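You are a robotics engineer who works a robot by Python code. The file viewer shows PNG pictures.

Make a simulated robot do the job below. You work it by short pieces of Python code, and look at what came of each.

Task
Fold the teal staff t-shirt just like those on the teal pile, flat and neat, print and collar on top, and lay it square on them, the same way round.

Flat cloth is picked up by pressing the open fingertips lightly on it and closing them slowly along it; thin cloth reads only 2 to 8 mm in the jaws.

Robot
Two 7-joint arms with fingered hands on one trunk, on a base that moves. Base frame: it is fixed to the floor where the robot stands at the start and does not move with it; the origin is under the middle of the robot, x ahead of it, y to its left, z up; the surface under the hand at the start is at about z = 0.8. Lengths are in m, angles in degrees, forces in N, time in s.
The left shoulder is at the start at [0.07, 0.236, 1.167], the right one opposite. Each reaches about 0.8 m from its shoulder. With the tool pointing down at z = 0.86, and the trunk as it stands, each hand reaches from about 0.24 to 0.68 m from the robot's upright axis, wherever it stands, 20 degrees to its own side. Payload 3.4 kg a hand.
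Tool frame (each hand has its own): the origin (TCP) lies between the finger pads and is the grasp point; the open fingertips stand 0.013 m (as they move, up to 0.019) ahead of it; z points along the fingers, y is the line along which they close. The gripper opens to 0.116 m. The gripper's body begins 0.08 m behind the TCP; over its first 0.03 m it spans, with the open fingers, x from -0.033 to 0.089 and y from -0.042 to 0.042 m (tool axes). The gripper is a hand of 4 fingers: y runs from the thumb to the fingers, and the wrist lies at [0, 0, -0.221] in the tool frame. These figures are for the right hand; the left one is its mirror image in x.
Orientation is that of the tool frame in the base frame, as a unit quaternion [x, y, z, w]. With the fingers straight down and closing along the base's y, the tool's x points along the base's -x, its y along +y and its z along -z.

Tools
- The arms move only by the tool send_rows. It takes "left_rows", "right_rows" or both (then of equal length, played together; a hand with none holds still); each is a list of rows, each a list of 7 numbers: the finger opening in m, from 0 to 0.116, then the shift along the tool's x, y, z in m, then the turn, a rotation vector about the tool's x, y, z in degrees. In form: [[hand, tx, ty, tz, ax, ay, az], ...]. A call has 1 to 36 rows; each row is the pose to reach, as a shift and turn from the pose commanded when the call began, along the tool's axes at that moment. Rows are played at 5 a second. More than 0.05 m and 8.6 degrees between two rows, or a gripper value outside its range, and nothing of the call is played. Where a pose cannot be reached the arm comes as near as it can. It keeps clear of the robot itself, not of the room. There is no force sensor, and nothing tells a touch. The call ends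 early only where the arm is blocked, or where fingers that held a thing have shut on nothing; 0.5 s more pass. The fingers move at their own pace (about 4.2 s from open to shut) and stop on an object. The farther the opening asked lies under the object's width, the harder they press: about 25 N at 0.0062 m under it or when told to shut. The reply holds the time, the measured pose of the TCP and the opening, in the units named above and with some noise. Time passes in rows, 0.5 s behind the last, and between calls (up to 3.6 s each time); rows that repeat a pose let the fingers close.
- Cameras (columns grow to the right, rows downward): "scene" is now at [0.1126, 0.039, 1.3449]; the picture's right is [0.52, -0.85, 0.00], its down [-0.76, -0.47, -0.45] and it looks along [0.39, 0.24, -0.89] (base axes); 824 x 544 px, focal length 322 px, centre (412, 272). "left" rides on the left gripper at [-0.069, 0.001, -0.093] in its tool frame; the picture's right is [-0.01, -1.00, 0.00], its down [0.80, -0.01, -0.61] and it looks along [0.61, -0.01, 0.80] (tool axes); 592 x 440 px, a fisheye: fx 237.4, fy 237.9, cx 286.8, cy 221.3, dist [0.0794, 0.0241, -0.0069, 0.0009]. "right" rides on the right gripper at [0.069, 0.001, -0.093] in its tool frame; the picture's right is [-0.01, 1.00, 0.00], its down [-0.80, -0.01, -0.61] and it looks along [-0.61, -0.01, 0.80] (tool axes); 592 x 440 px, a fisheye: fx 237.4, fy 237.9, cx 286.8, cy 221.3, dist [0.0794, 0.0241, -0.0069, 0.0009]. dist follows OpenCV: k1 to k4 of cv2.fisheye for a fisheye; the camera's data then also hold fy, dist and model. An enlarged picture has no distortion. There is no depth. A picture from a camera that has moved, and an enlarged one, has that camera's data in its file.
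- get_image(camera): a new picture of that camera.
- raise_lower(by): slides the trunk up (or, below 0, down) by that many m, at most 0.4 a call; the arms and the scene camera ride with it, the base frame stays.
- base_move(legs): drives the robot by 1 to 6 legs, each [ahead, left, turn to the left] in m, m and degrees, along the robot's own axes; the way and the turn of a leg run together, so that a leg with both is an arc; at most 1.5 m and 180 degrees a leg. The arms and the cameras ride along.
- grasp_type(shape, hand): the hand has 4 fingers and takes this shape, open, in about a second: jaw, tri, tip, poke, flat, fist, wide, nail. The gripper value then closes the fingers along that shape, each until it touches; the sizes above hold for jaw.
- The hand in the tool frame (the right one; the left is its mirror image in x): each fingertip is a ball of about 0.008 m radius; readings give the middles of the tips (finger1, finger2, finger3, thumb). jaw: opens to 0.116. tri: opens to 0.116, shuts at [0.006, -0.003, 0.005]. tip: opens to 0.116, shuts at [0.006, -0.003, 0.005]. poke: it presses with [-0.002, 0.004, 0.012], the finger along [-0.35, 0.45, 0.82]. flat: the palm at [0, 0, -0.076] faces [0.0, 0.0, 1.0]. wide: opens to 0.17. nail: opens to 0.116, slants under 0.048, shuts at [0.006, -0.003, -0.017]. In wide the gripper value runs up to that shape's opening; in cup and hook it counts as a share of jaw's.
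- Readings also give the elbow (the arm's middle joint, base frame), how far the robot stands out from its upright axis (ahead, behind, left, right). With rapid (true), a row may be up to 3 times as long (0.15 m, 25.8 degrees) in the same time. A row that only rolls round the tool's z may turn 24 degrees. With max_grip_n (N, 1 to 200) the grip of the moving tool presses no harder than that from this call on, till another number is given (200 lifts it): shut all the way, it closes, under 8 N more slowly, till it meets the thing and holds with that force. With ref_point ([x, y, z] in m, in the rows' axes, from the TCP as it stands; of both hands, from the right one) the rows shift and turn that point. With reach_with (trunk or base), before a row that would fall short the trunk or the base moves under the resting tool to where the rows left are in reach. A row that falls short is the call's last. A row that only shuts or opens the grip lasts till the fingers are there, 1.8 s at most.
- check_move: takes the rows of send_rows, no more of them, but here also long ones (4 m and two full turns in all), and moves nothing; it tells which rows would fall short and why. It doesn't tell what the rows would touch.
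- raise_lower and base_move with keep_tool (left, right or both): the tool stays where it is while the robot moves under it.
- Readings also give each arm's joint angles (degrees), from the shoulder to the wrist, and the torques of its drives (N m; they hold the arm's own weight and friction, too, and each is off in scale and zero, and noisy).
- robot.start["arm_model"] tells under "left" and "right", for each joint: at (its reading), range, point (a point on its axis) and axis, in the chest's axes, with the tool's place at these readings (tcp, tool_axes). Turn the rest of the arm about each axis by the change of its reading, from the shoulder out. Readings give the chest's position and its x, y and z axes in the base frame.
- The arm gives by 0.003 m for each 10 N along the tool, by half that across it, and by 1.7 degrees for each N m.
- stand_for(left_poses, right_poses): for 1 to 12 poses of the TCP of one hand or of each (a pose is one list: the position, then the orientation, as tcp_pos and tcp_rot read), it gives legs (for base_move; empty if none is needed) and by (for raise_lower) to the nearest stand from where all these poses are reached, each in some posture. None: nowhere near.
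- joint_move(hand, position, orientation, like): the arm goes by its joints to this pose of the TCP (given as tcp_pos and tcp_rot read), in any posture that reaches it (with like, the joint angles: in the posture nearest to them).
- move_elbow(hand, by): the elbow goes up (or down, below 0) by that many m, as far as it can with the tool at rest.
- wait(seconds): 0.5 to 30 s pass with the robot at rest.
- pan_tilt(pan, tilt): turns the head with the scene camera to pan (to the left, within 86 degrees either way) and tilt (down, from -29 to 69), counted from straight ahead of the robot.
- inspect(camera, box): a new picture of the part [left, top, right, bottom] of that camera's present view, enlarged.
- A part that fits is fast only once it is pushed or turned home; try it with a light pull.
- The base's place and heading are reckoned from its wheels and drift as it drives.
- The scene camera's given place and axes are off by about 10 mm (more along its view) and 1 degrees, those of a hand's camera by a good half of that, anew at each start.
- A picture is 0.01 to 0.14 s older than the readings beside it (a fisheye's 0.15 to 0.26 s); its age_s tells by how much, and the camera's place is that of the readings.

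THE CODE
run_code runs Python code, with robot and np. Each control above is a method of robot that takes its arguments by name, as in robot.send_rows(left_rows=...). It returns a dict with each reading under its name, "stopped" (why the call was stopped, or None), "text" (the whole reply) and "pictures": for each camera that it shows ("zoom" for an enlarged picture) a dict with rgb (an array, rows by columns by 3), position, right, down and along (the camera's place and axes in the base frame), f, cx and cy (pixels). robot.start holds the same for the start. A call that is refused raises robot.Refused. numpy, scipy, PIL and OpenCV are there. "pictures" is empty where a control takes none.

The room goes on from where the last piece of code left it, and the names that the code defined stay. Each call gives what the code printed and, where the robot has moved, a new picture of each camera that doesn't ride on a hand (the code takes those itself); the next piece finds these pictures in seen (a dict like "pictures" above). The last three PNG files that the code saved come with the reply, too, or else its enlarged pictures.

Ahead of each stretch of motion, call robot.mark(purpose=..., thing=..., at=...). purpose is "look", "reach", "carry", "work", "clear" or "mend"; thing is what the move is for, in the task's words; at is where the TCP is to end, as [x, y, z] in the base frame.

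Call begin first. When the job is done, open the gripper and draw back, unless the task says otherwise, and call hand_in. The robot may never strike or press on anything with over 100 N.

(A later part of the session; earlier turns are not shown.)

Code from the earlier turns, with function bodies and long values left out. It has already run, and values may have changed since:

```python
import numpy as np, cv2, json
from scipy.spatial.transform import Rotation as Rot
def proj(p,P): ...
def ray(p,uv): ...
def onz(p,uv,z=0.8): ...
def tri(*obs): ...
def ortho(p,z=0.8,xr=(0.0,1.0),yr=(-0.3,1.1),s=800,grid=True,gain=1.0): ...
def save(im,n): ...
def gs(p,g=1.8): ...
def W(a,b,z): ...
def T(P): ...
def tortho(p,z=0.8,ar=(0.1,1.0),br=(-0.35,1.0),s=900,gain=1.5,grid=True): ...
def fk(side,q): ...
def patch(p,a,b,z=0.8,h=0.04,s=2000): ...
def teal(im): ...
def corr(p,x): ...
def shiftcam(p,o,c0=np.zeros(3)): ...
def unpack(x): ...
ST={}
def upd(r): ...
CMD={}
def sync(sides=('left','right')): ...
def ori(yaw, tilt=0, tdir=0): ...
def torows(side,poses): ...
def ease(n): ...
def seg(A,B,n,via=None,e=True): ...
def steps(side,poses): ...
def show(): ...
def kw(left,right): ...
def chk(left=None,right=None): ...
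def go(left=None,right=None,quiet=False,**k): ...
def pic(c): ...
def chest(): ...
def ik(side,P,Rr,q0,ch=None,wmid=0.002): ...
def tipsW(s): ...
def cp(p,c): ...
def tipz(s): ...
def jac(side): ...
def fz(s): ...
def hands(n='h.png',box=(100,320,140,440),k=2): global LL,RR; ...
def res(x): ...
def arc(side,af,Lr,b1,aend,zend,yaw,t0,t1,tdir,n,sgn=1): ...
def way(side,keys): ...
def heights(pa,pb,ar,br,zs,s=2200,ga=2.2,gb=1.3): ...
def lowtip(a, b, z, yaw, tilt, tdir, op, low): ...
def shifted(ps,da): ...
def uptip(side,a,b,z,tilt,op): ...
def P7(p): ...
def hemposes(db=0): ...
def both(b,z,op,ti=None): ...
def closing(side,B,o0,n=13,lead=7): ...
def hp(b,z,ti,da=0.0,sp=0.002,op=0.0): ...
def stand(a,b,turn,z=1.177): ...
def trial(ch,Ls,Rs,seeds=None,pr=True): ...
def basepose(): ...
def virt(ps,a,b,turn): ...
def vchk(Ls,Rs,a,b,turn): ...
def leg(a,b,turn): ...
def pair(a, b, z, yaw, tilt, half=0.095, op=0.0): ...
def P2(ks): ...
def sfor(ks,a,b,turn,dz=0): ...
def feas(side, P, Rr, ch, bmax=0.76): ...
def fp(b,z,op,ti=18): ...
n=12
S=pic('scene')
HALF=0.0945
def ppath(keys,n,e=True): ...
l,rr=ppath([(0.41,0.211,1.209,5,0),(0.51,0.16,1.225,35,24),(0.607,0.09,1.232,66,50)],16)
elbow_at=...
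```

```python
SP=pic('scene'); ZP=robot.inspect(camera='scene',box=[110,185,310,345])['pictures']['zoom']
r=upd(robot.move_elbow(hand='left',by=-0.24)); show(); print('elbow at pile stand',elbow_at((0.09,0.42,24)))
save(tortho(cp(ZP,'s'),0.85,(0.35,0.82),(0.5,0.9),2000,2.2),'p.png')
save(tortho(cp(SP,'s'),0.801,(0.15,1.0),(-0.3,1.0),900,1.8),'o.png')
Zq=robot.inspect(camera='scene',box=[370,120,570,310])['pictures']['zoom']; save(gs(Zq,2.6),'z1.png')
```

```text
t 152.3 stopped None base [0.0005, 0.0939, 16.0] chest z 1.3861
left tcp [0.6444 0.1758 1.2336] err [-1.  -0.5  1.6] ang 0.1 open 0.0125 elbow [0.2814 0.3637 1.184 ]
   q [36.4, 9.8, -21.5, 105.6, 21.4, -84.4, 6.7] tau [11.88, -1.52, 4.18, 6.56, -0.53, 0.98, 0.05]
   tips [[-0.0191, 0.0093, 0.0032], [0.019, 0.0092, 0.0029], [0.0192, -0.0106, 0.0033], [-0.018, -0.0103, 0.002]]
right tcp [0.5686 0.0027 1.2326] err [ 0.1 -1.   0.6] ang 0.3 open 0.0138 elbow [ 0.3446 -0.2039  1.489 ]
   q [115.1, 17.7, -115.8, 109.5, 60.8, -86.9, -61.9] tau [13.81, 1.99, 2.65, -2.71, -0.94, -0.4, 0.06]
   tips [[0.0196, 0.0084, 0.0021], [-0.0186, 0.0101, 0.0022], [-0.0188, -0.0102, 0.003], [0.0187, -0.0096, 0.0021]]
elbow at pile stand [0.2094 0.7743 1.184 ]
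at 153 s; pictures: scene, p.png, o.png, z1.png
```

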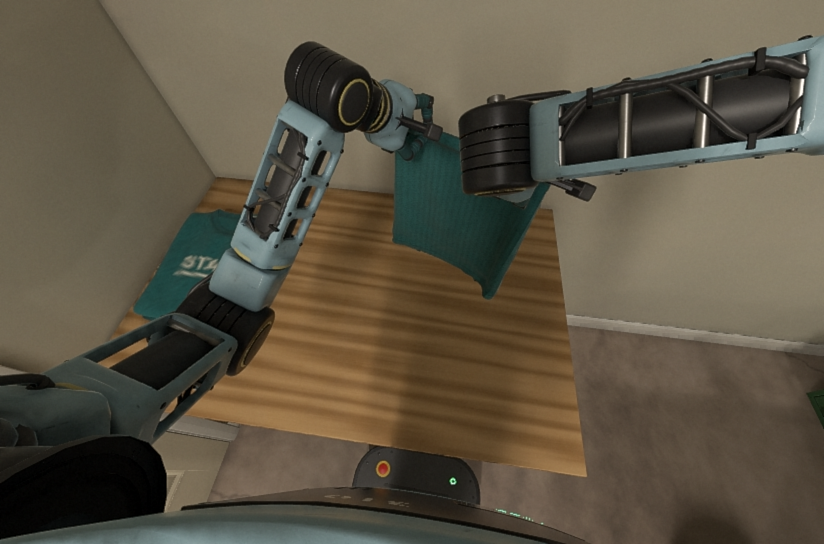

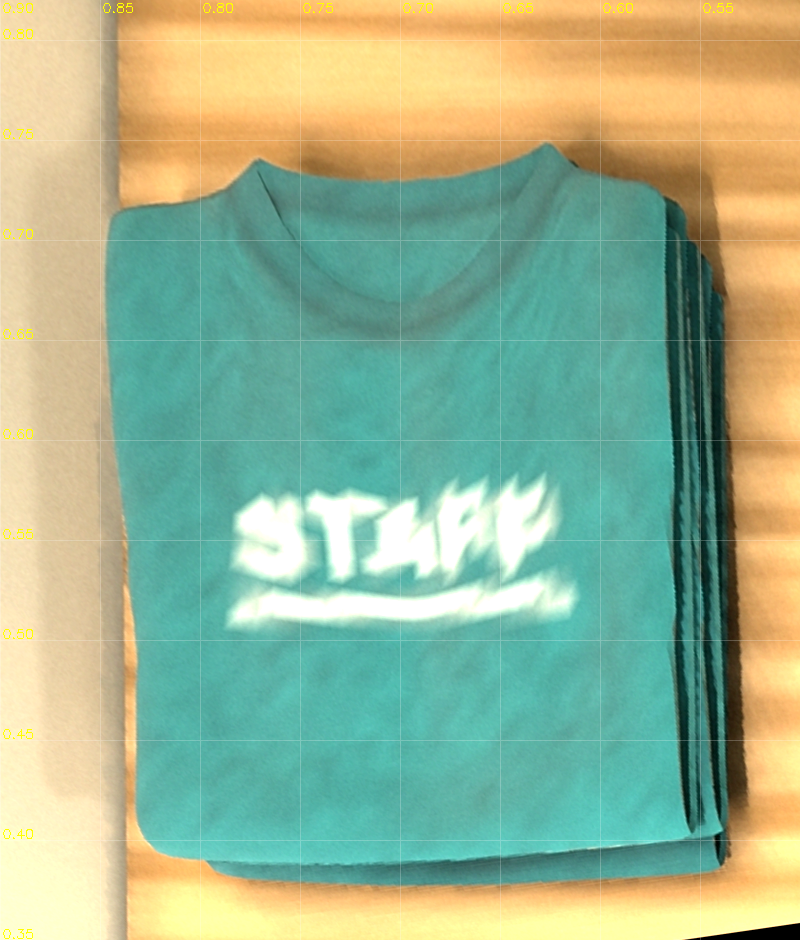

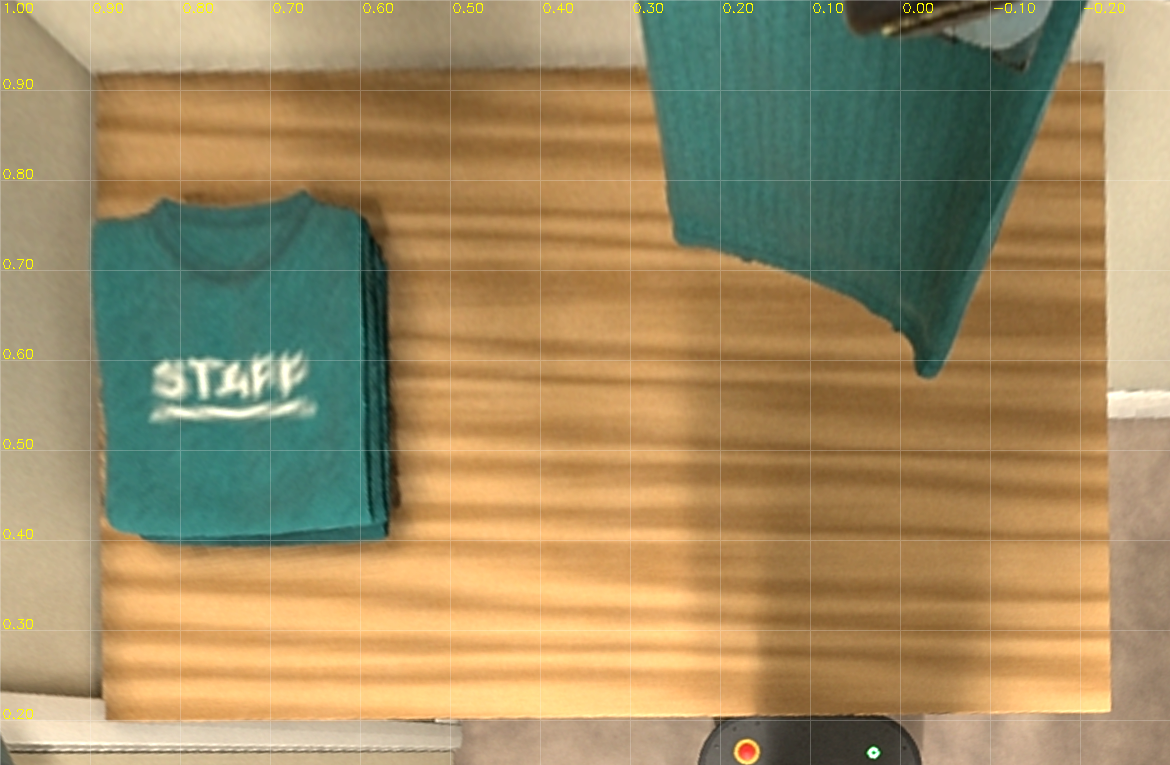

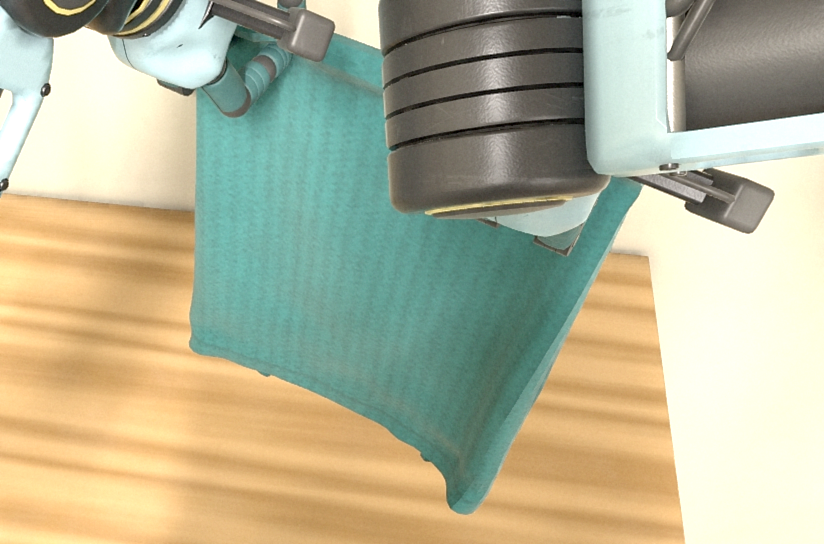

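```python
def after(st):
    p0,h0=basepose(); Rz=Rot.from_euler('z',16.3+st[2]-h0,degrees=True)
    return [[W(st[0],st[1],0)+Rz.apply(CMD[s][0]-p0),Rz*CMD[s][1],0] for s in('left','right')]
layk=[(0.765,0.705,1.22,92,62),(0.735,0.705,1.17,92,58),(0.66,0.70,1.09,92,50),(0.54,0.697,0.98,92,42),(0.415,0.693,0.87,92,30),(0.36,0.693,0.875,92,20)]
for st in((0.09,0.40,23),(0.10,0.41,20),(0.12,0.41,21),(0.10,0.38,26)):
    print(st); ch=stand(*st,1.386); A=after(st)
    for j,s in enumerate(('left','right')):
        q=np.array(ST[s+'_joint angles']); prev=A[j]
        for kk in layk:
            k=pair(*kk,HALF)[j]
            for p in seg(prev,k,3,e=False): q,e,el=ik(s,p[0],p[1],q,ch)
            prev=k; print('  ',s[0],kk[0],q.round(0).astype(int),round(e,3),el.round(2))
```

```text
(0.09, 0.4, 23)
   l 0.765 [ 54   4 -19  59  26 -48  -7] 0.0 [0.28 0.74 1.25]
   l 0.735 [ 46   7 -20  66  26 -50  -6] 0.0 [0.25 0.75 1.22]
   l 0.66 [ 31  13 -20  81  25 -57  -3] 0.0 [0.19 0.75 1.17]
   l 0.54 [  9  22 -18  95  25 -54  -2] 0.0 [0.09 0.75 1.14]
   l 0.415 [ -8  28 -18  96  25 -50  -3] 0.0 [0.01 0.75 1.14]
   l 0.36 [-12  32 -16 104  27 -62   0] 0.0 [-0.02  0.76  1.15]
   r 0.765 [ 102    1 -122   65   48  -68  -76] 0.0 [0.49 0.33 1.43]
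   r 0.735 [  98    1 -122   68   47  -70  -72] 0.0 [0.49 0.33 1.41]
   r 0.66 [  92    1 -121   76   47  -74  -65] 0.0 [0.49 0.33 1.38]
   r 0.54 [  78   -5 -124   79   44  -78  -53] 0.0 [0.47 0.36 1.32]
   r 0.415 [  60  -13 -126   69   42  -73  -49] 0.0 [0.41 0.37 1.24]
   r 0.36 [  59  -12 -121   74   46  -74  -51] 0.0 [0.41 0.37 1.24]
(0.1, 0.41, 20)
   l 0.765 [ 48   8 -18  70  24 -52  -4] 0.0 [0.28 0.76 1.22]
   l 0.735 [ 41  11 -18  76  24 -54  -3] 0.0 [0.25 0.76 1.2 ]
   l 0.66 [ 26  16 -18  89  23 -59   0] 0.0 [0.19 0.76 1.16]
   l 0.54 [  3  24 -15 101  24 -55   0] 0.0 [0.08 0.76 1.14]
   l 0.415 [-15  29 -14 101  24 -49  -1] 0.0 [0.01 0.76 1.14]
   l 0.36 [-20  33 -12 108  25 -61   2] 0.0 [-0.01  0.77  1.16]
   r 0.765 [ 102   -1 -121   65   48  -68  -76] 0.0 [0.49 0.33 1.43]
   r 0.735 [  98   -1 -121   69   47  -70  -72] 0.0 [0.49 0.33 1.41]
   r 0.66 [  91   -1 -121   77   47  -74  -64] 0.0 [0.49 0.33 1.38]
   r 0.54 [  78   -8 -124   79   43  -78  -53] 0.0 [0.47 0.35 1.31]
   r 0.415 [  59  -15 -127   69   41  -74  -49] 0.0 [0.41 0.37 1.24]
   r 0.36 [  58  -13 -122   75   45  -74  -51] 0.0 [0.41 0.36 1.23]
(0.12, 0.41, 21)
   l 0.765 [ 45   9 -18  76  24 -54  -3] 0.0 [0.28 0.76 1.21]
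   l 0.735 [ 38  11 -18  81  24 -56  -2] 0.0 [0.26 0.76 1.19]
   l 0.66 [ 23  17 -18  93  24 -60   0] 0.0 [0.19 0.77 1.15]
   l 0.54 [  0  25 -14 104  24 -55   0] 0.0 [0.08 0.76 1.14]
   l 0.415 [-18  30 -13 103  24 -48  -1] 0.0 [0.01 0.76 1.15]
   l 0.36 [-23  34 -11 110  26 -59   2] 0.0 [-0.01  0.77  1.16]
   r 0.765 [ 104    1 -122   72   48  -72  -72] 0.0 [0.51 0.33 1.44]
   r 0.735 [  99    1 -121   75   47  -73  -68] 0.0 [0.52 0.33 1.42]
   r 0.66 [  92   -1 -121   82   47  -77  -61] 0.0 [0.51 0.34 1.38]
   r 0.54 [  78   -8 -124   83   43  -81  -50] 0.0 [0.49 0.36 1.32]
   r 0.415 [  59  -16 -128   71   41  -76  -46] 0.0 [0.43 0.38 1.24]
   r 0.36 [  57  -14 -122   76   44  -76  -48] 0.0 [0.43 0.37 1.23]
(0.1, 0.38, 26)
   l 0.765 [ 56   2 -20  54  29 -46 -12] 0.0 [0.28 0.73 1.26]
   l 0.735 [ 49   5 -20  62  29 -49 -10] 0.0 [0.25 0.73 1.23]
   l 0.66 [ 33  12 -21  78  27 -56  -7] 0.0 [0.19 0.74 1.18]
   l 0.54 [ 11  21 -19  92  28 -54  -7] 0.0 [0.09 0.74 1.14]
   l 0.415 [ -5  28 -18  94  29 -50  -8] 0.0 [0.01 0.73 1.14]
   l 0.36 [ -9  33 -17 101  29 -62  -4] 0.0 [-0.01  0.74  1.15]
   r 0.765 [ 102    2 -122   66   49  -70  -74] 0.0 [0.5  0.33 1.43]
   r 0.735 [  98    2 -122   69   48  -72  -70] 0.0 [0.5  0.33 1.41]
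   r 0.66 [  92    1 -121   77   48  -76  -63] 0.0 [0.5  0.33 1.38]
   r 0.54 [  78   -6 -123   77   45  -79  -51] 0.0 [0.48 0.36 1.31]
   r 0.415 [  59  -15 -126   66   43  -74  -48] 0.0 [0.42 0.37 1.24]
   r 0.36 [  58  -13 -120   71   47  -74  -50] 0.0 [0.42 0.37 1.24]
at 153 s; pictures: none, as the robot has not moved
```

```python
lg=leg(0.095,0.40,24); print(lg)
r=upd(robot.base_move(legs=[lg])); sync(); show(); print('base',T(basepose()[0]),basepose()[1]-16.3)
S=pic('scene'); save(tortho(cp(S,'s'),0.801,(0.15,1.0),(0.1,1.0),1100,2.0),'o.png')
hands(box=(0,440,0,592),k=1.3)
i1=tortho(cp(LL,'l'),0.85,(0.3,0.85),(0.48,0.92),1400,1.5); i2=tortho(cp(RR,'r'),0.85,(0.3,0.85),(0.48,0.92),1400,1.9)
save(np.hstack([i1,i2]),'h2.png')
```

```text
[0.13135662240395668, 0.2915904444079612, 24.299999999999997]
t 155.8 stopped None base [-0.0211, 0.4151, 40.8] chest z 1.3861
left tcp [0.6207 0.7412 1.2338] err [0. 0. 0.] ang 0.0 open 0.0125 elbow [0.212  0.7569 1.184 ]
   q [36.5, 9.9, -21.6, 105.7, 21.4, -84.3, 6.9] tau [11.4, -0.93, 4.34, 6.59, -0.43, 0.89, 0.05]
   tips [[-0.0191, 0.0093, 0.0032], [0.0195, 0.0091, 0.0015], [0.0192, -0.0106, 0.0033], [-0.018, -0.0103, 0.002]]
right tcp [0.6244 0.5527 1.2323] err [0. 0. 0.] ang 0.0 open 0.0134 elbow [0.5089 0.269  1.489 ]
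   q [115.1, 17.6, -115.8, 109.5, 60.8, -86.9, -61.9] tau [14.51, 2.63, 2.81, -2.41, -0.8, -0.5, 0.07]
   tips [[0.0196, 0.0084, 0.0021], [-0.0186, 0.0101, 0.0022], [-0.0188, -0.0102, 0.003], [0.0187, -0.0096, 0.0021]]
base [0.0963 0.4043 0.    ] 24.499999999999996
at 157 s; pictures: scene, o.png, h.png, h2.png
```

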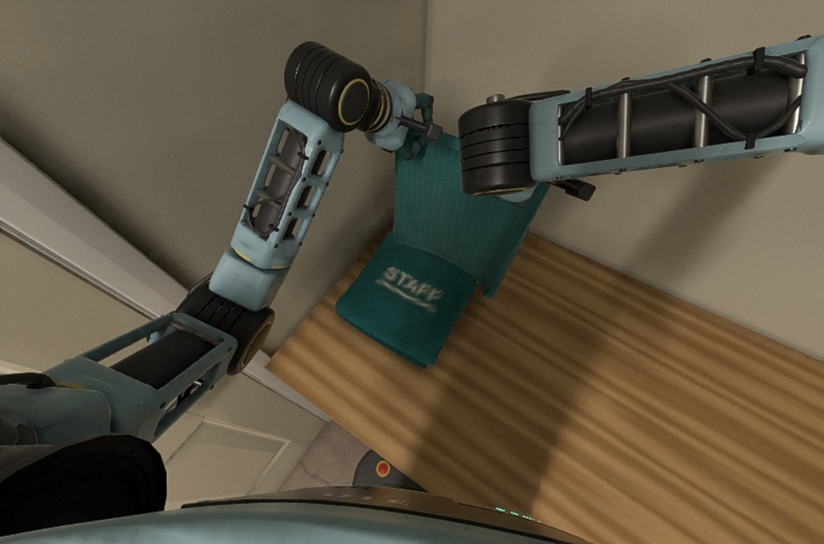

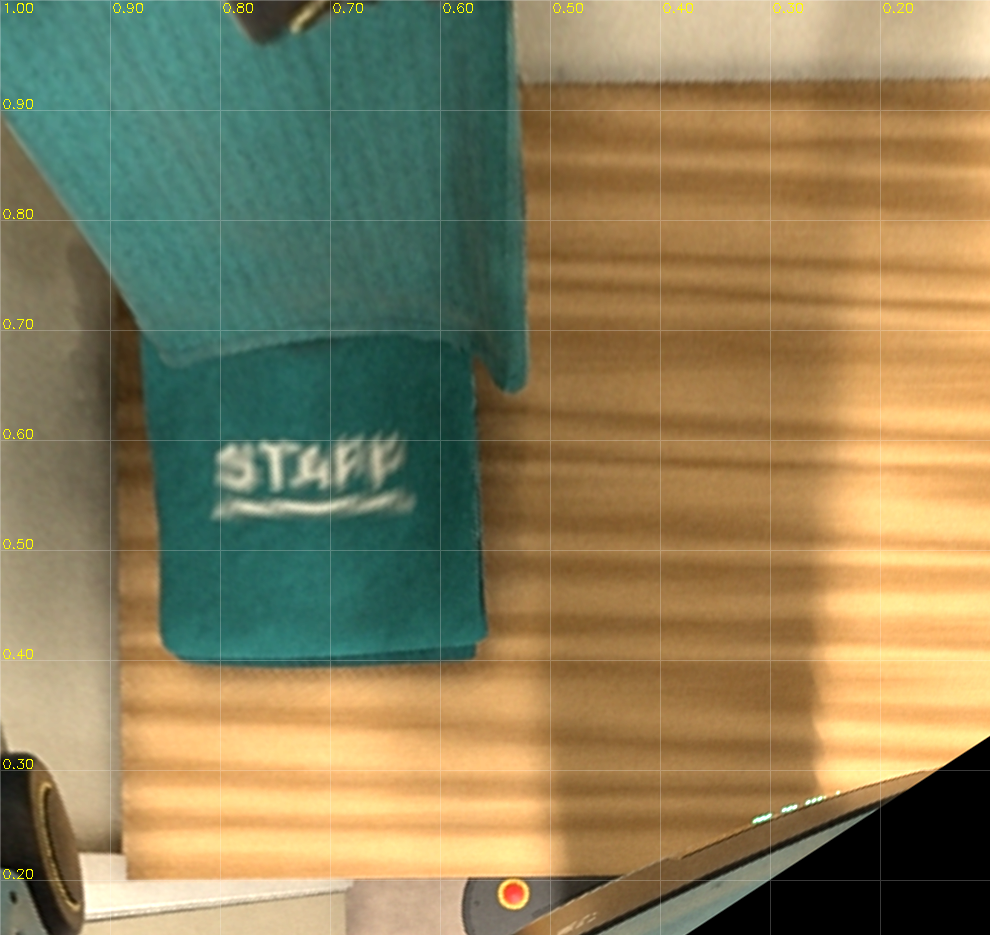

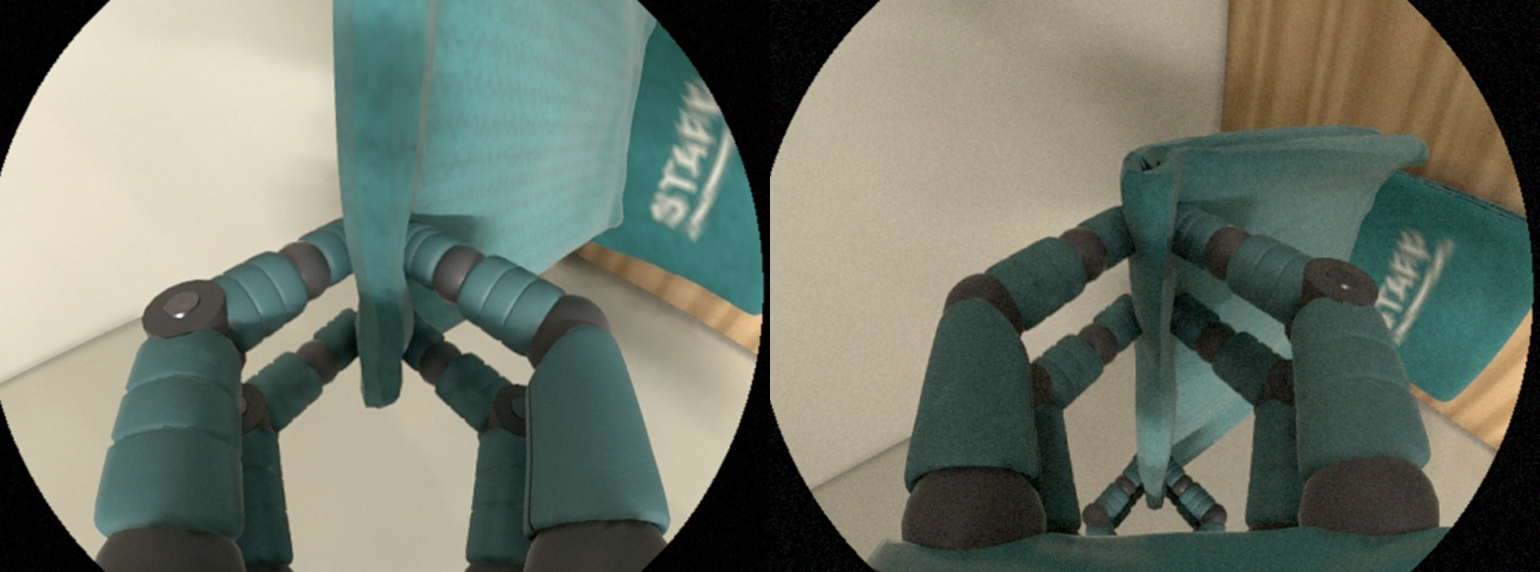

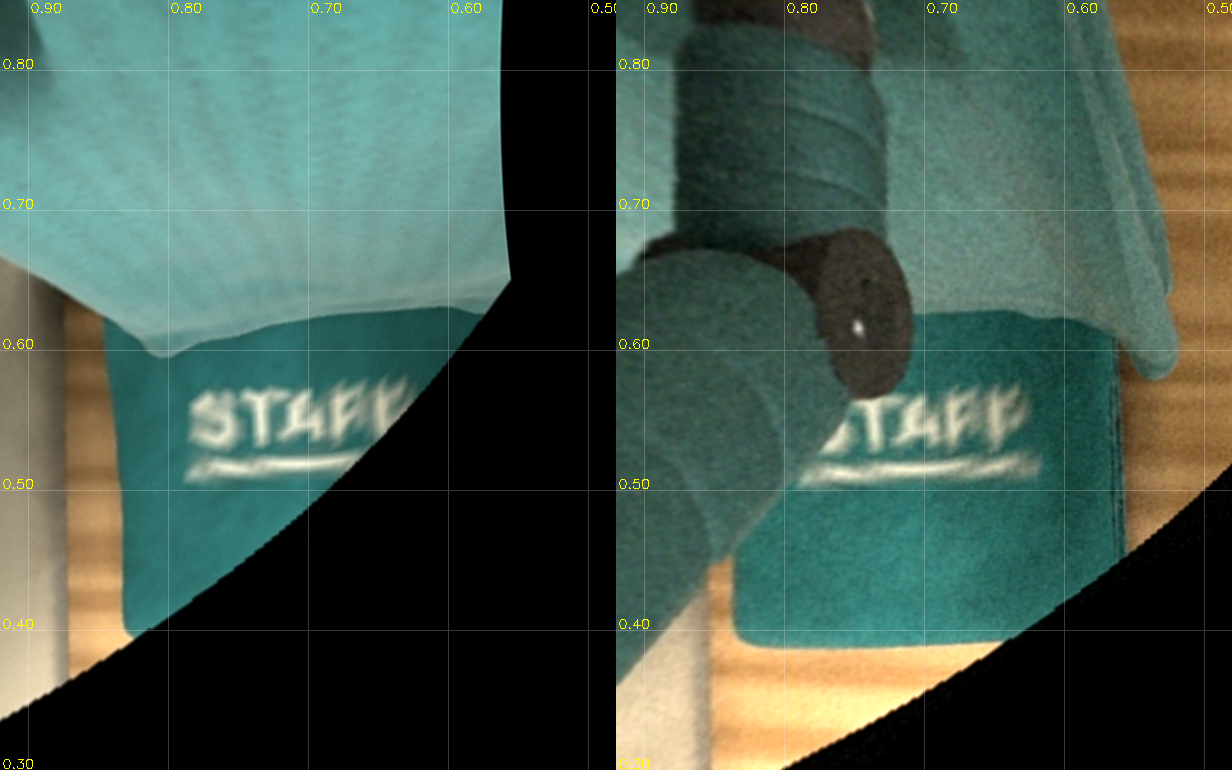

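```python
X,e=tri((cp(S,'s'),(488,297)),(cp(RR,'r'),(505,118))); print('hem corner R',T(X),e)
X,e=tri((cp(S,'s'),(394,242)),(cp(LL,'l'),(478,173))); print('hem corner L',T(X),e)
l1,r1=ppath([(0.6225,0.647,1.233,91,50),(0.73,0.69,1.225,92,58),(0.782,0.704,1.205,92,63)],10)
l2,r2=ppath([(0.782,0.704,1.205,92,63),(0.778,0.704,1.168,92,61),(0.715,0.703,1.138,92,56)],9)
print(steps('left',l1+l2),steps('right',r1+r2))
if 'every row' in chk(l1+l2,r1+r2):
    go(l1+l2,r1+r2)
hands(box=(0,440,0,592),k=1.3)
Zq=robot.inspect(camera='scene',box=[320,150,580,380])['pictures']['zoom']; save(gs(Zq,2.8),'z1.png')
```

```text
hem corner R [0.5767 0.5215 0.9357] [array([-0.9, -0.7]), array([ 0.9, -1.9])]
hem corner L [0.5884 0.7807 0.9331] [array([-1.1, -0.4]), array([ 0.3, -2.2])]
(np.float64(0.025679502444866234), np.float64(1.8371593574701188)) (np.float64(0.02640194384436703), np.float64(1.8371593574701144))
every row is in reach
left fingertips at the last pose, as now bent (base frame): [[0.473, 0.948, 1.144], [0.46, 0.984, 1.145], [0.451, 0.981, 1.129], [0.461, 0.946, 1.129]]
right fingertips at the last pose, as now bent (base frame): [[0.522, 0.766, 1.131], [0.51, 0.802, 1.129], [0.52, 0.805, 1.146], [0.531, 0.769, 1.146]]
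t 162.0 stopped None base [-0.021, 0.4152, 40.8] chest z 1.3868
left tcp [0.7119 0.7963 1.1387] err [ 0.2 -1.1  0.7] ang 0.2 open 0.0125 elbow [0.2303 0.7484 1.195 ]
   q [39.8, 6.7, -21.2, 72.8, 23.3, -52.1, -4.6] tau [13.6, -0.65, 4.09, 8.02, 0.0, 1.03, -0.04]
   tips [[-0.0191, 0.0093, 0.0032], [0.0191, 0.0093, 0.0033], [0.0192, -0.0106, 0.0033], [-0.0181, -0.0093, 0.0011]]
right tcp [0.7182 0.6076 1.1381] err [-0.1 -0.9  0.1] ang 0.1 open 0.0134 elbow [0.5076 0.3319 1.409 ]
   q [97.9, 5.2, -123.8, 78.4, 46.1, -73.1, -64.7] tau [16.32, 2.05, 2.27, -2.6, -1.04, -0.45, 0.07]
   tips [[0.0196, 0.0084, 0.0021], [-0.0186, 0.0101, 0.0022], [-0.0188, -0.0102, 0.003], [0.0187, -0.0096, 0.0021]]
at 163 s; pictures: scene, h.png, z1.png
```

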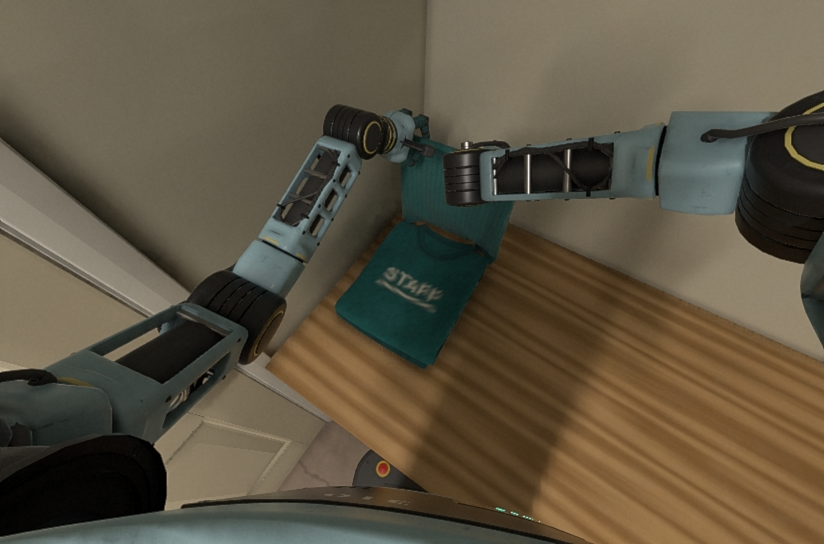

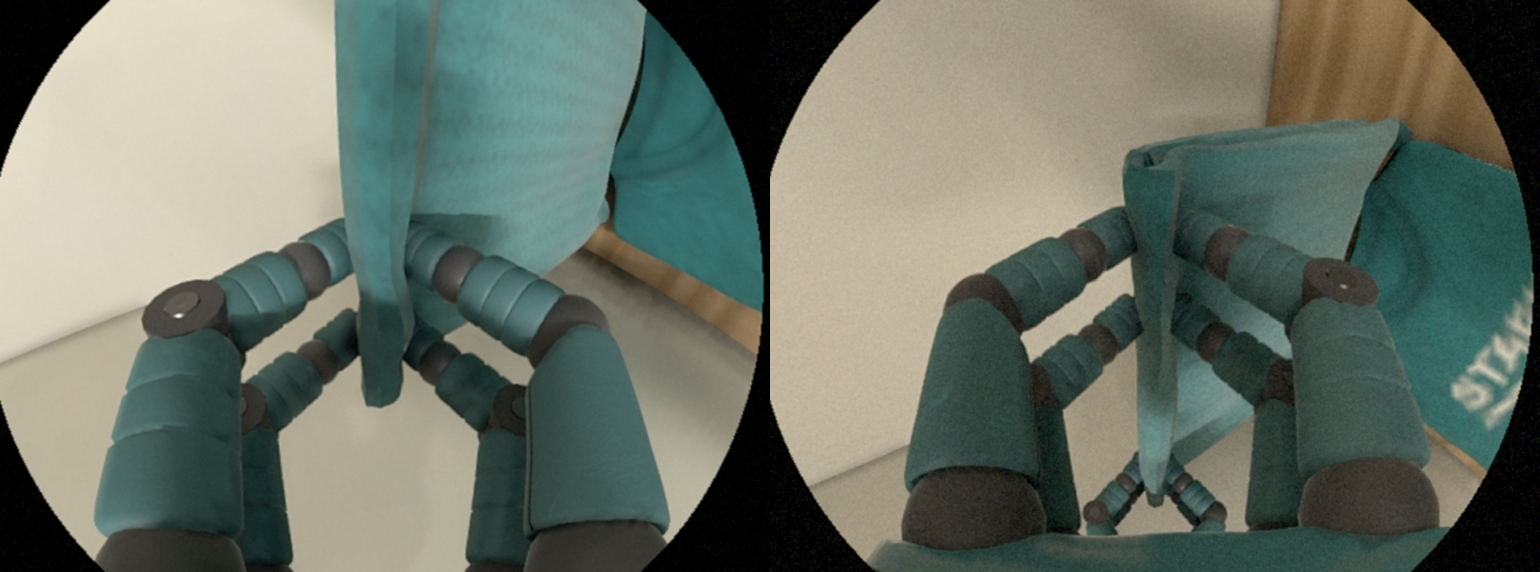

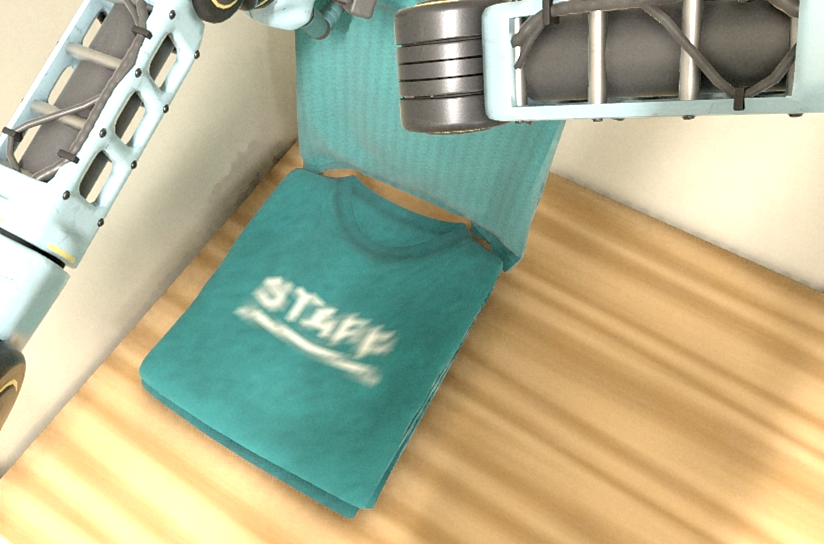

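```python
l,rr=ppath([(0.715,0.703,1.138,92,56),(0.62,0.701,1.058,92,50),(0.515,0.698,0.968,92,44)],16)
if 'every row' in chk(l,rr):
    go(l,rr)
hands(box=(0,440,0,592),k=1.3)
Zq=robot.inspect(camera='scene',box=[320,170,560,400])['pictures']['zoom']; save(gs(Zq,2.8),'z1.png')
save(tortho(cp(Zq,'s'),0.865,(0.33,0.83),(0.48,0.92),1800,2.4),'p.png')
```

```text
every row is in reach
left fingertips at the last pose, as now bent (base frame): [[0.283, 0.888, 0.972], [0.271, 0.924, 0.972], [0.258, 0.92, 0.959], [0.27, 0.885, 0.961]]
right fingertips at the last pose, as now bent (base frame): [[0.33, 0.705, 0.962], [0.317, 0.741, 0.96], [0.331, 0.745, 0.973], [0.342, 0.709, 0.974]]
t 166.4 stopped None base [-0.021, 0.4152, 40.8] chest z 1.3863
left tcp [0.5115 0.7915 0.9689] err [-0.2 -0.9  0.9] ang 0.3 open 0.0125 elbow [0.0518 0.7506 1.132 ]
   q [1.6, 22.7, -17.8, 100.5, 24.2, -50.1, -3.1] tau [6.87, 1.22, 4.86, 7.67, -0.11, 0.83, -0.02]
   tips [[-0.0191, 0.0093, 0.0032], [0.0194, 0.0095, 0.0016], [0.0192, -0.0106, 0.0033], [-0.0182, -0.01, 0.0018]]
right tcp [0.5182 0.6027 0.9687] err [-0.1 -0.9  0.7] ang 0.2 open 0.0134 elbow [0.4715 0.3726 1.305 ]
   q [76.1, -5.9, -125.5, 83.8, 40.3, -83.5, -45.5] tau [11.77, -0.5, 1.91, -1.21, -0.53, -0.42, 0.09]
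   tips [[0.0195, 0.0087, 0.0032], [-0.0186, 0.0101, 0.0022], [-0.0196, -0.0084, 0.0037], [0.0187, -0.0096, 0.0021]]
at 167 s; pictures: scene, h.png, z1.png, p.png
```

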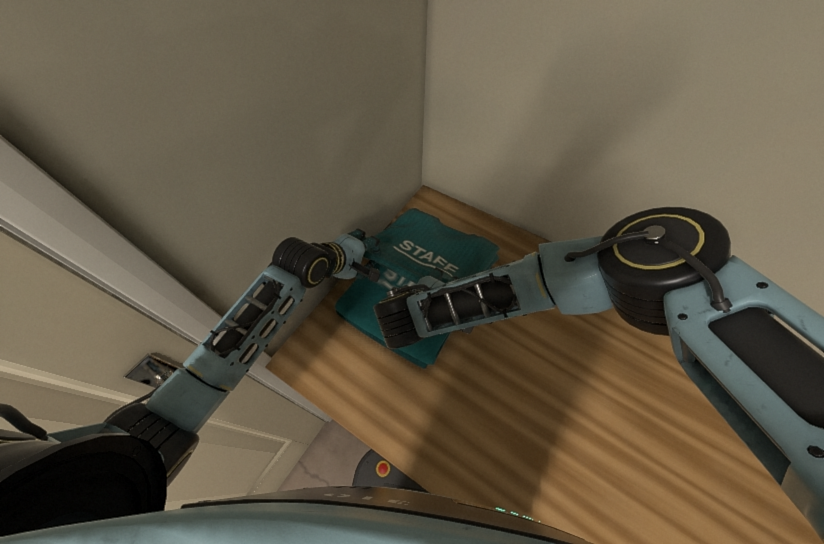

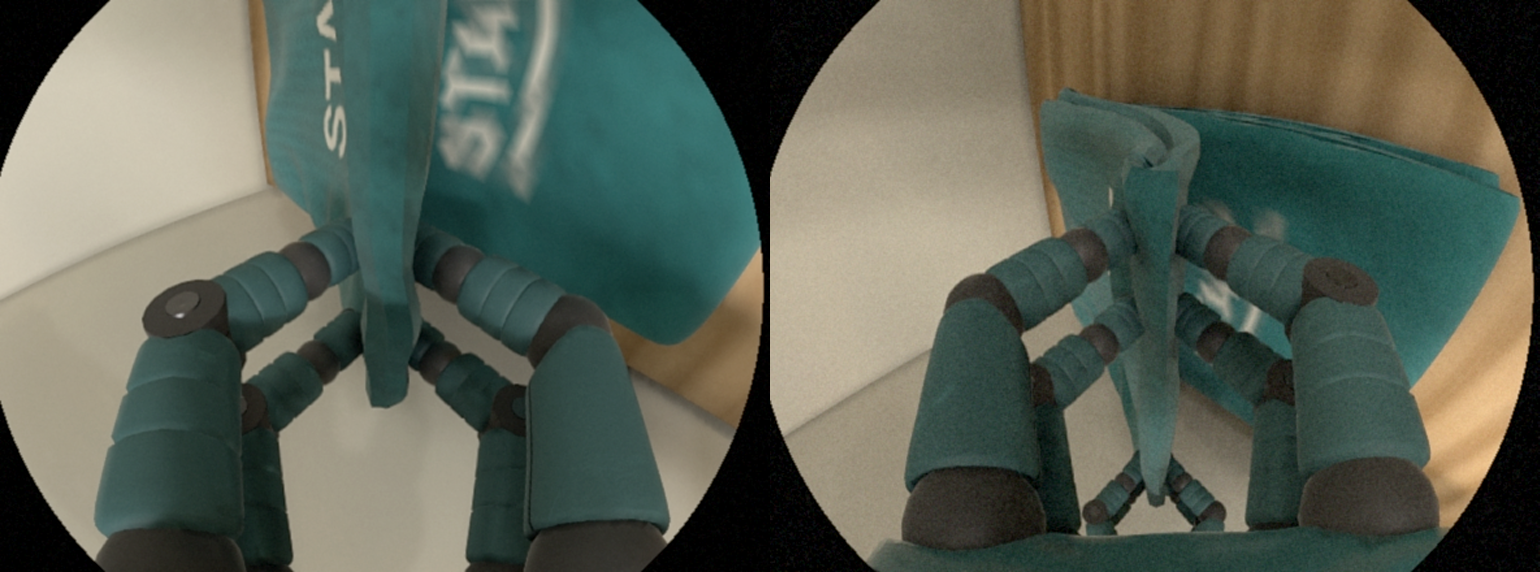

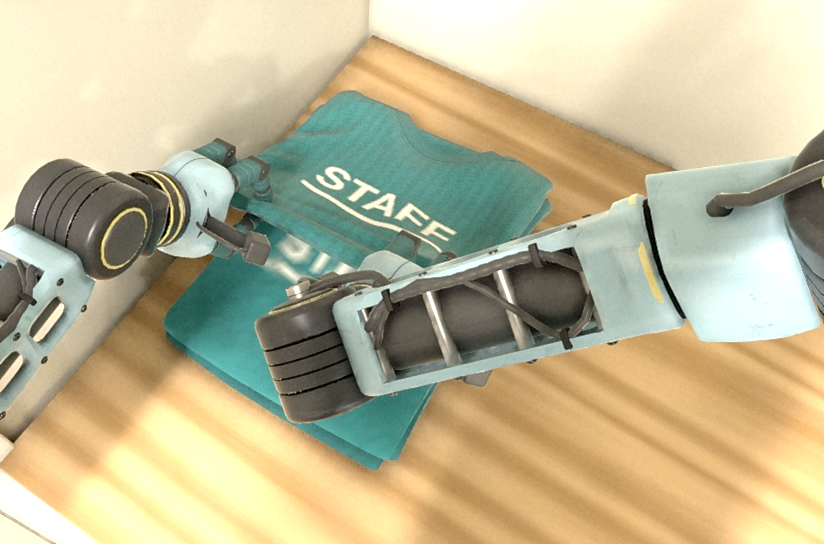

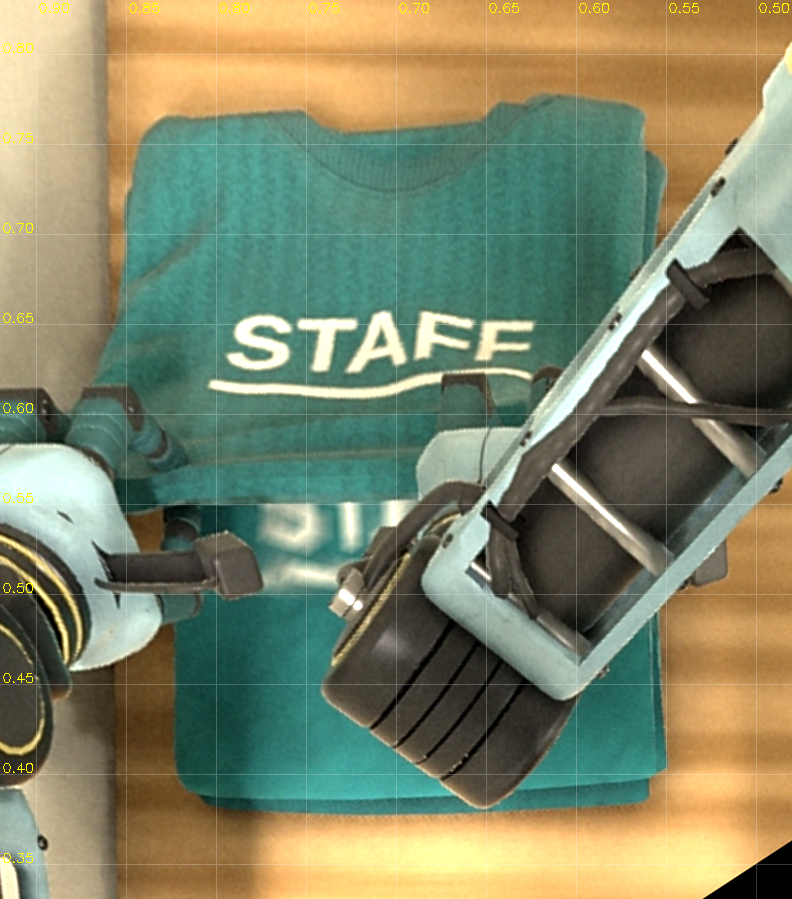

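```python
l,rr=ppath([(0.515,0.698,0.968,92,44),(0.462,0.697,0.915,92,42),(0.412,0.696,0.876,92,39)],12)
if 'every row' in chk(l,rr):
    go(l,rr)
hands(box=(0,440,0,592),k=1.3)
Zq=robot.inspect(camera='scene',box=[320,180,540,400])['pictures']['zoom']; save(gs(Zq,2.8),'z1.png')
save(tortho(cp(Zq,'s'),0.868,(0.33,0.83),(0.48,0.92),1800,2.4),'p.png')
```

```text
every row is in reach
left fingertips at the last pose, as now bent (base frame): [[0.185, 0.858, 0.879], [0.173, 0.894, 0.88], [0.159, 0.889, 0.868], [0.17, 0.854, 0.868]]
right fingertips at the last pose, as now bent (base frame): [[0.231, 0.674, 0.868], [0.218, 0.71, 0.868], [0.232, 0.715, 0.88], [0.244, 0.678, 0.881]]
t 169.7 stopped None base [-0.021, 0.4152, 40.8] chest z 1.3857
left tcp [0.4093 0.79   0.877 ] err [ 0.6 -0.5  1. ] ang 0.4 open 0.0125 elbow [-0.0201  0.7435  1.142 ]
   q [-14.3, 28.1, -16.1, 99.5, 25.5, -38.1, -5.4] tau [1.63, 2.39, 3.66, 4.39, -0.17, -0.59, -0.04]
   tips [[-0.0191, 0.0093, 0.0032], [0.0193, 0.0084, 0.0023], [0.0192, -0.0106, 0.0033], [-0.0182, -0.01, 0.0018]]
right tcp [0.4162 0.6009 0.8776] err [ 0.9 -0.6  1.6] ang 0.7 open 0.0131 elbow [0.4039 0.3695 1.207 ]
   q [50.6, -10.9, -119.9, 70.2, 23.7, -86.6, -47.3] tau [6.1, -3.82, 1.32, 0.73, 0.44, 0.25, 0.07]
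   tips [[0.0195, 0.0087, 0.0032], [-0.0194, 0.0115, 0.0031], [-0.0196, -0.0084, 0.0037], [0.0187, -0.0096, 0.0021]]
at 170 s; pictures: scene, h.png, z1.png, p.png
```

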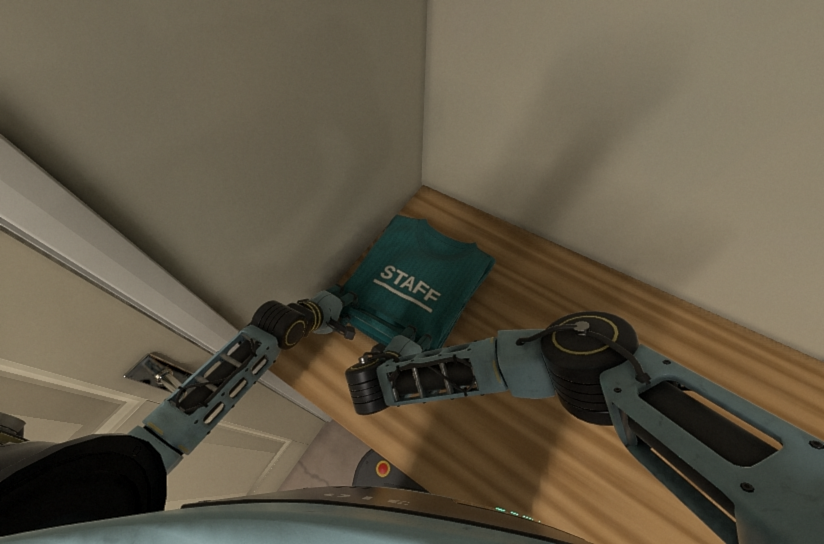

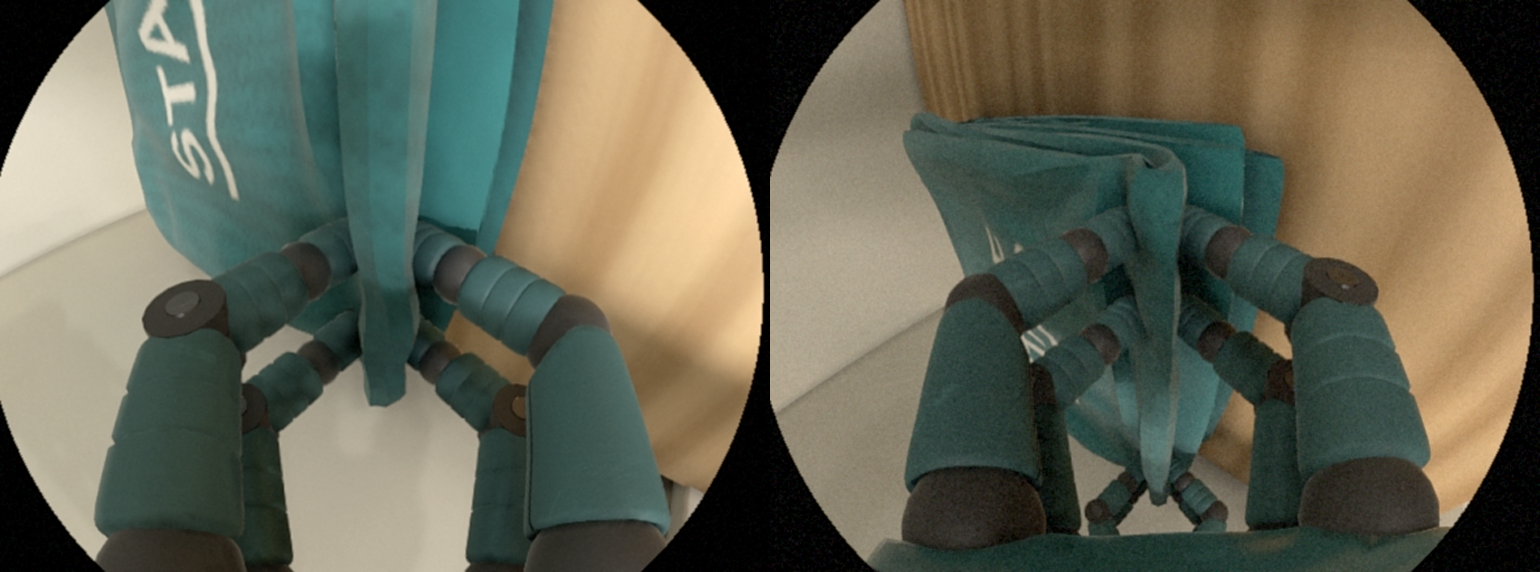

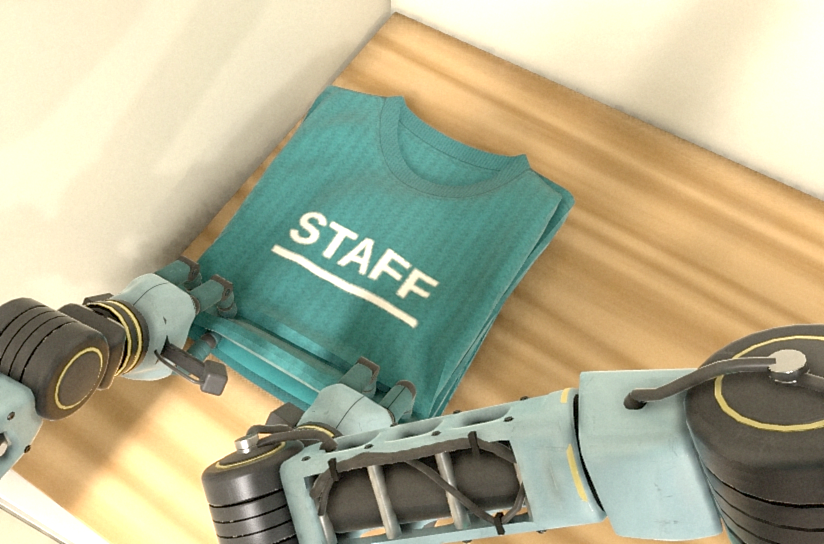

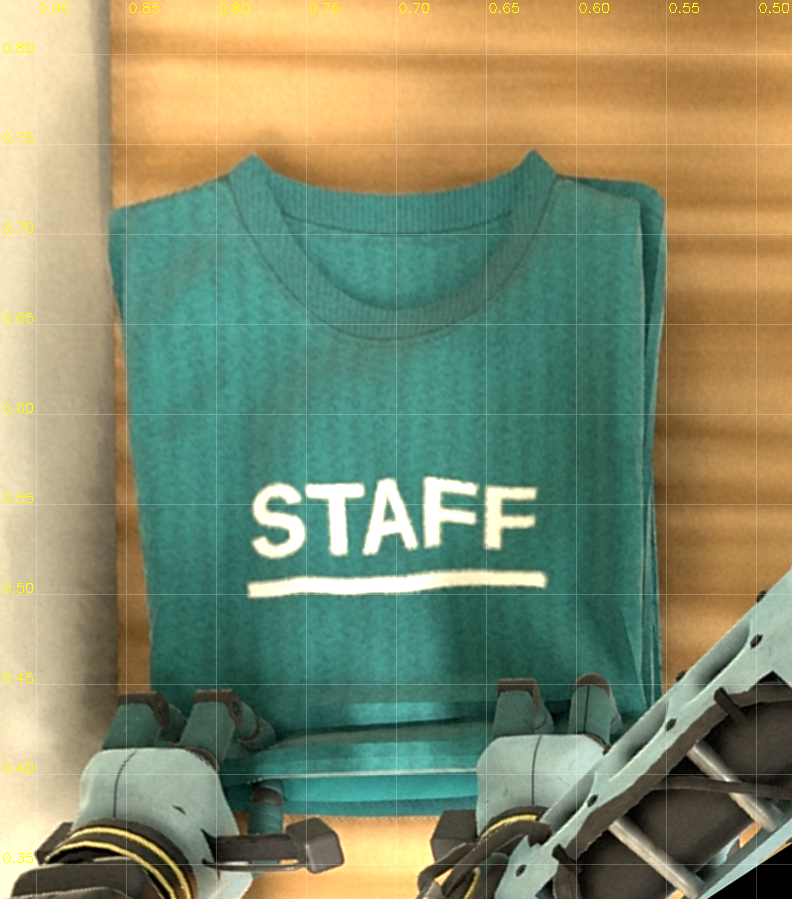

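```python
robot.mark(purpose='clear',thing='folded teal staff t-shirt',at=W(0.33,0.72,1.0).round(3).tolist())
keys=[(pair(0.402,0.696,0.878,92,37,HALF,0.03),6),(pair(0.345,0.695,0.879,92,24,HALF,0.034),8),(pair(0.322,0.69,0.90,92,16,HALF,0.05),3)]
l=way('left',[(k[0],n) for k,n in keys]); rr=way('right',[(k[1],n) for k,n in keys])
l+=seg(l[-1],[W(0.33,0.73,1.0),ori(5,14,0),0.08],8); rr+=seg(rr[-1],[W(0.40,0.40,1.0),ori(182,14,0),0.08],8,via=W(0.335,0.56,0.99))
print(steps('left',l),steps('right',rr))
q=np.array(ST['left_joint angles']); ch=chest(); eb=[]
for p in l: q,e,el=ik('left',p[0],p[1],q,ch); eb.append(el)
print(np.array(eb)[::4])
if 'every row' in chk(l,rr) and max(x[1] for x in eb)<0.78:
    go(l,rr)
hands(box=(0,440,0,592),k=1.3)
Zq=robot.inspect(camera='scene',box=[320,180,540,400])['pictures']['zoom']; save(gs(Zq,2.8),'z1.png')
save(tortho(cp(Zq,'s'),0.868,(0.33,0.83),(0.48,0.92),1800,2.4),'p.png')
```

```text
(np.float64(0.01798964822142006), np.float64(2.666666666666675)) (np.float64(0.040272867808246016), np.float64(2.666666666666672))
[[-0.0187  0.7461  1.1427]
 [-0.0223  0.7476  1.1446]
 [-0.0314  0.7525  1.1501]
 [-0.0402  0.7593  1.157 ]
 [-0.0425  0.7717  1.1647]
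 [-0.0374  0.7723  1.1626]
 [-0.0196  0.7727  1.1557]]
every row is in reach
left fingertips at the last pose, as now bent (base frame): [[0.128, 0.778, 0.999], [0.113, 0.813, 0.999], [0.097, 0.807, 0.994], [0.11, 0.772, 0.996]]
right fingertips at the last pose, as now bent (base frame): [[0.27, 0.475, 0.995], [0.256, 0.51, 0.994], [0.275, 0.517, 0.999], [0.287, 0.481, 1.0]]
t 175.5 stopped None base [-0.021, 0.4152, 40.8] chest z 1.386
left tcp [0.3299 0.729  0.9999] err [-0.1 -1.  -0.1] ang 0.3 open 0.0787 elbow [-0.0218  0.7628  1.15  ]
   q [-13.3, 32.2, -15.9, 132.9, 24.8, -93.2, 13.5] tau [3.4, 1.02, 3.62, 6.86, 0.08, 0.32, -0.06]
   tips [[-0.0188, 0.0473, 0.0041], [0.0192, 0.0479, 0.0044], [0.0188, -0.0468, 0.0043], [-0.0176, -0.0481, 0.0056]]
right tcp [0.4002 0.3991 1.0002] err [ 0.2 -0.9  0.2] ang 0.1 open 0.0806 elbow [0.5043 0.1463 1.285 ]
   q [65.0, 43.2, -110.9, 138.0, 37.5, -88.8, -54.2] tau [7.67, 1.7, 1.76, 1.33, -0.44, -0.08, 0.18]
   tips [[0.0191, 0.0472, 0.0051], [-0.019, 0.0472, 0.0047], [-0.0193, -0.0481, 0.0053], [0.0191, -0.048, 0.0043]]
at 175 s; pictures: scene, h.png, z1.png, p.png
```

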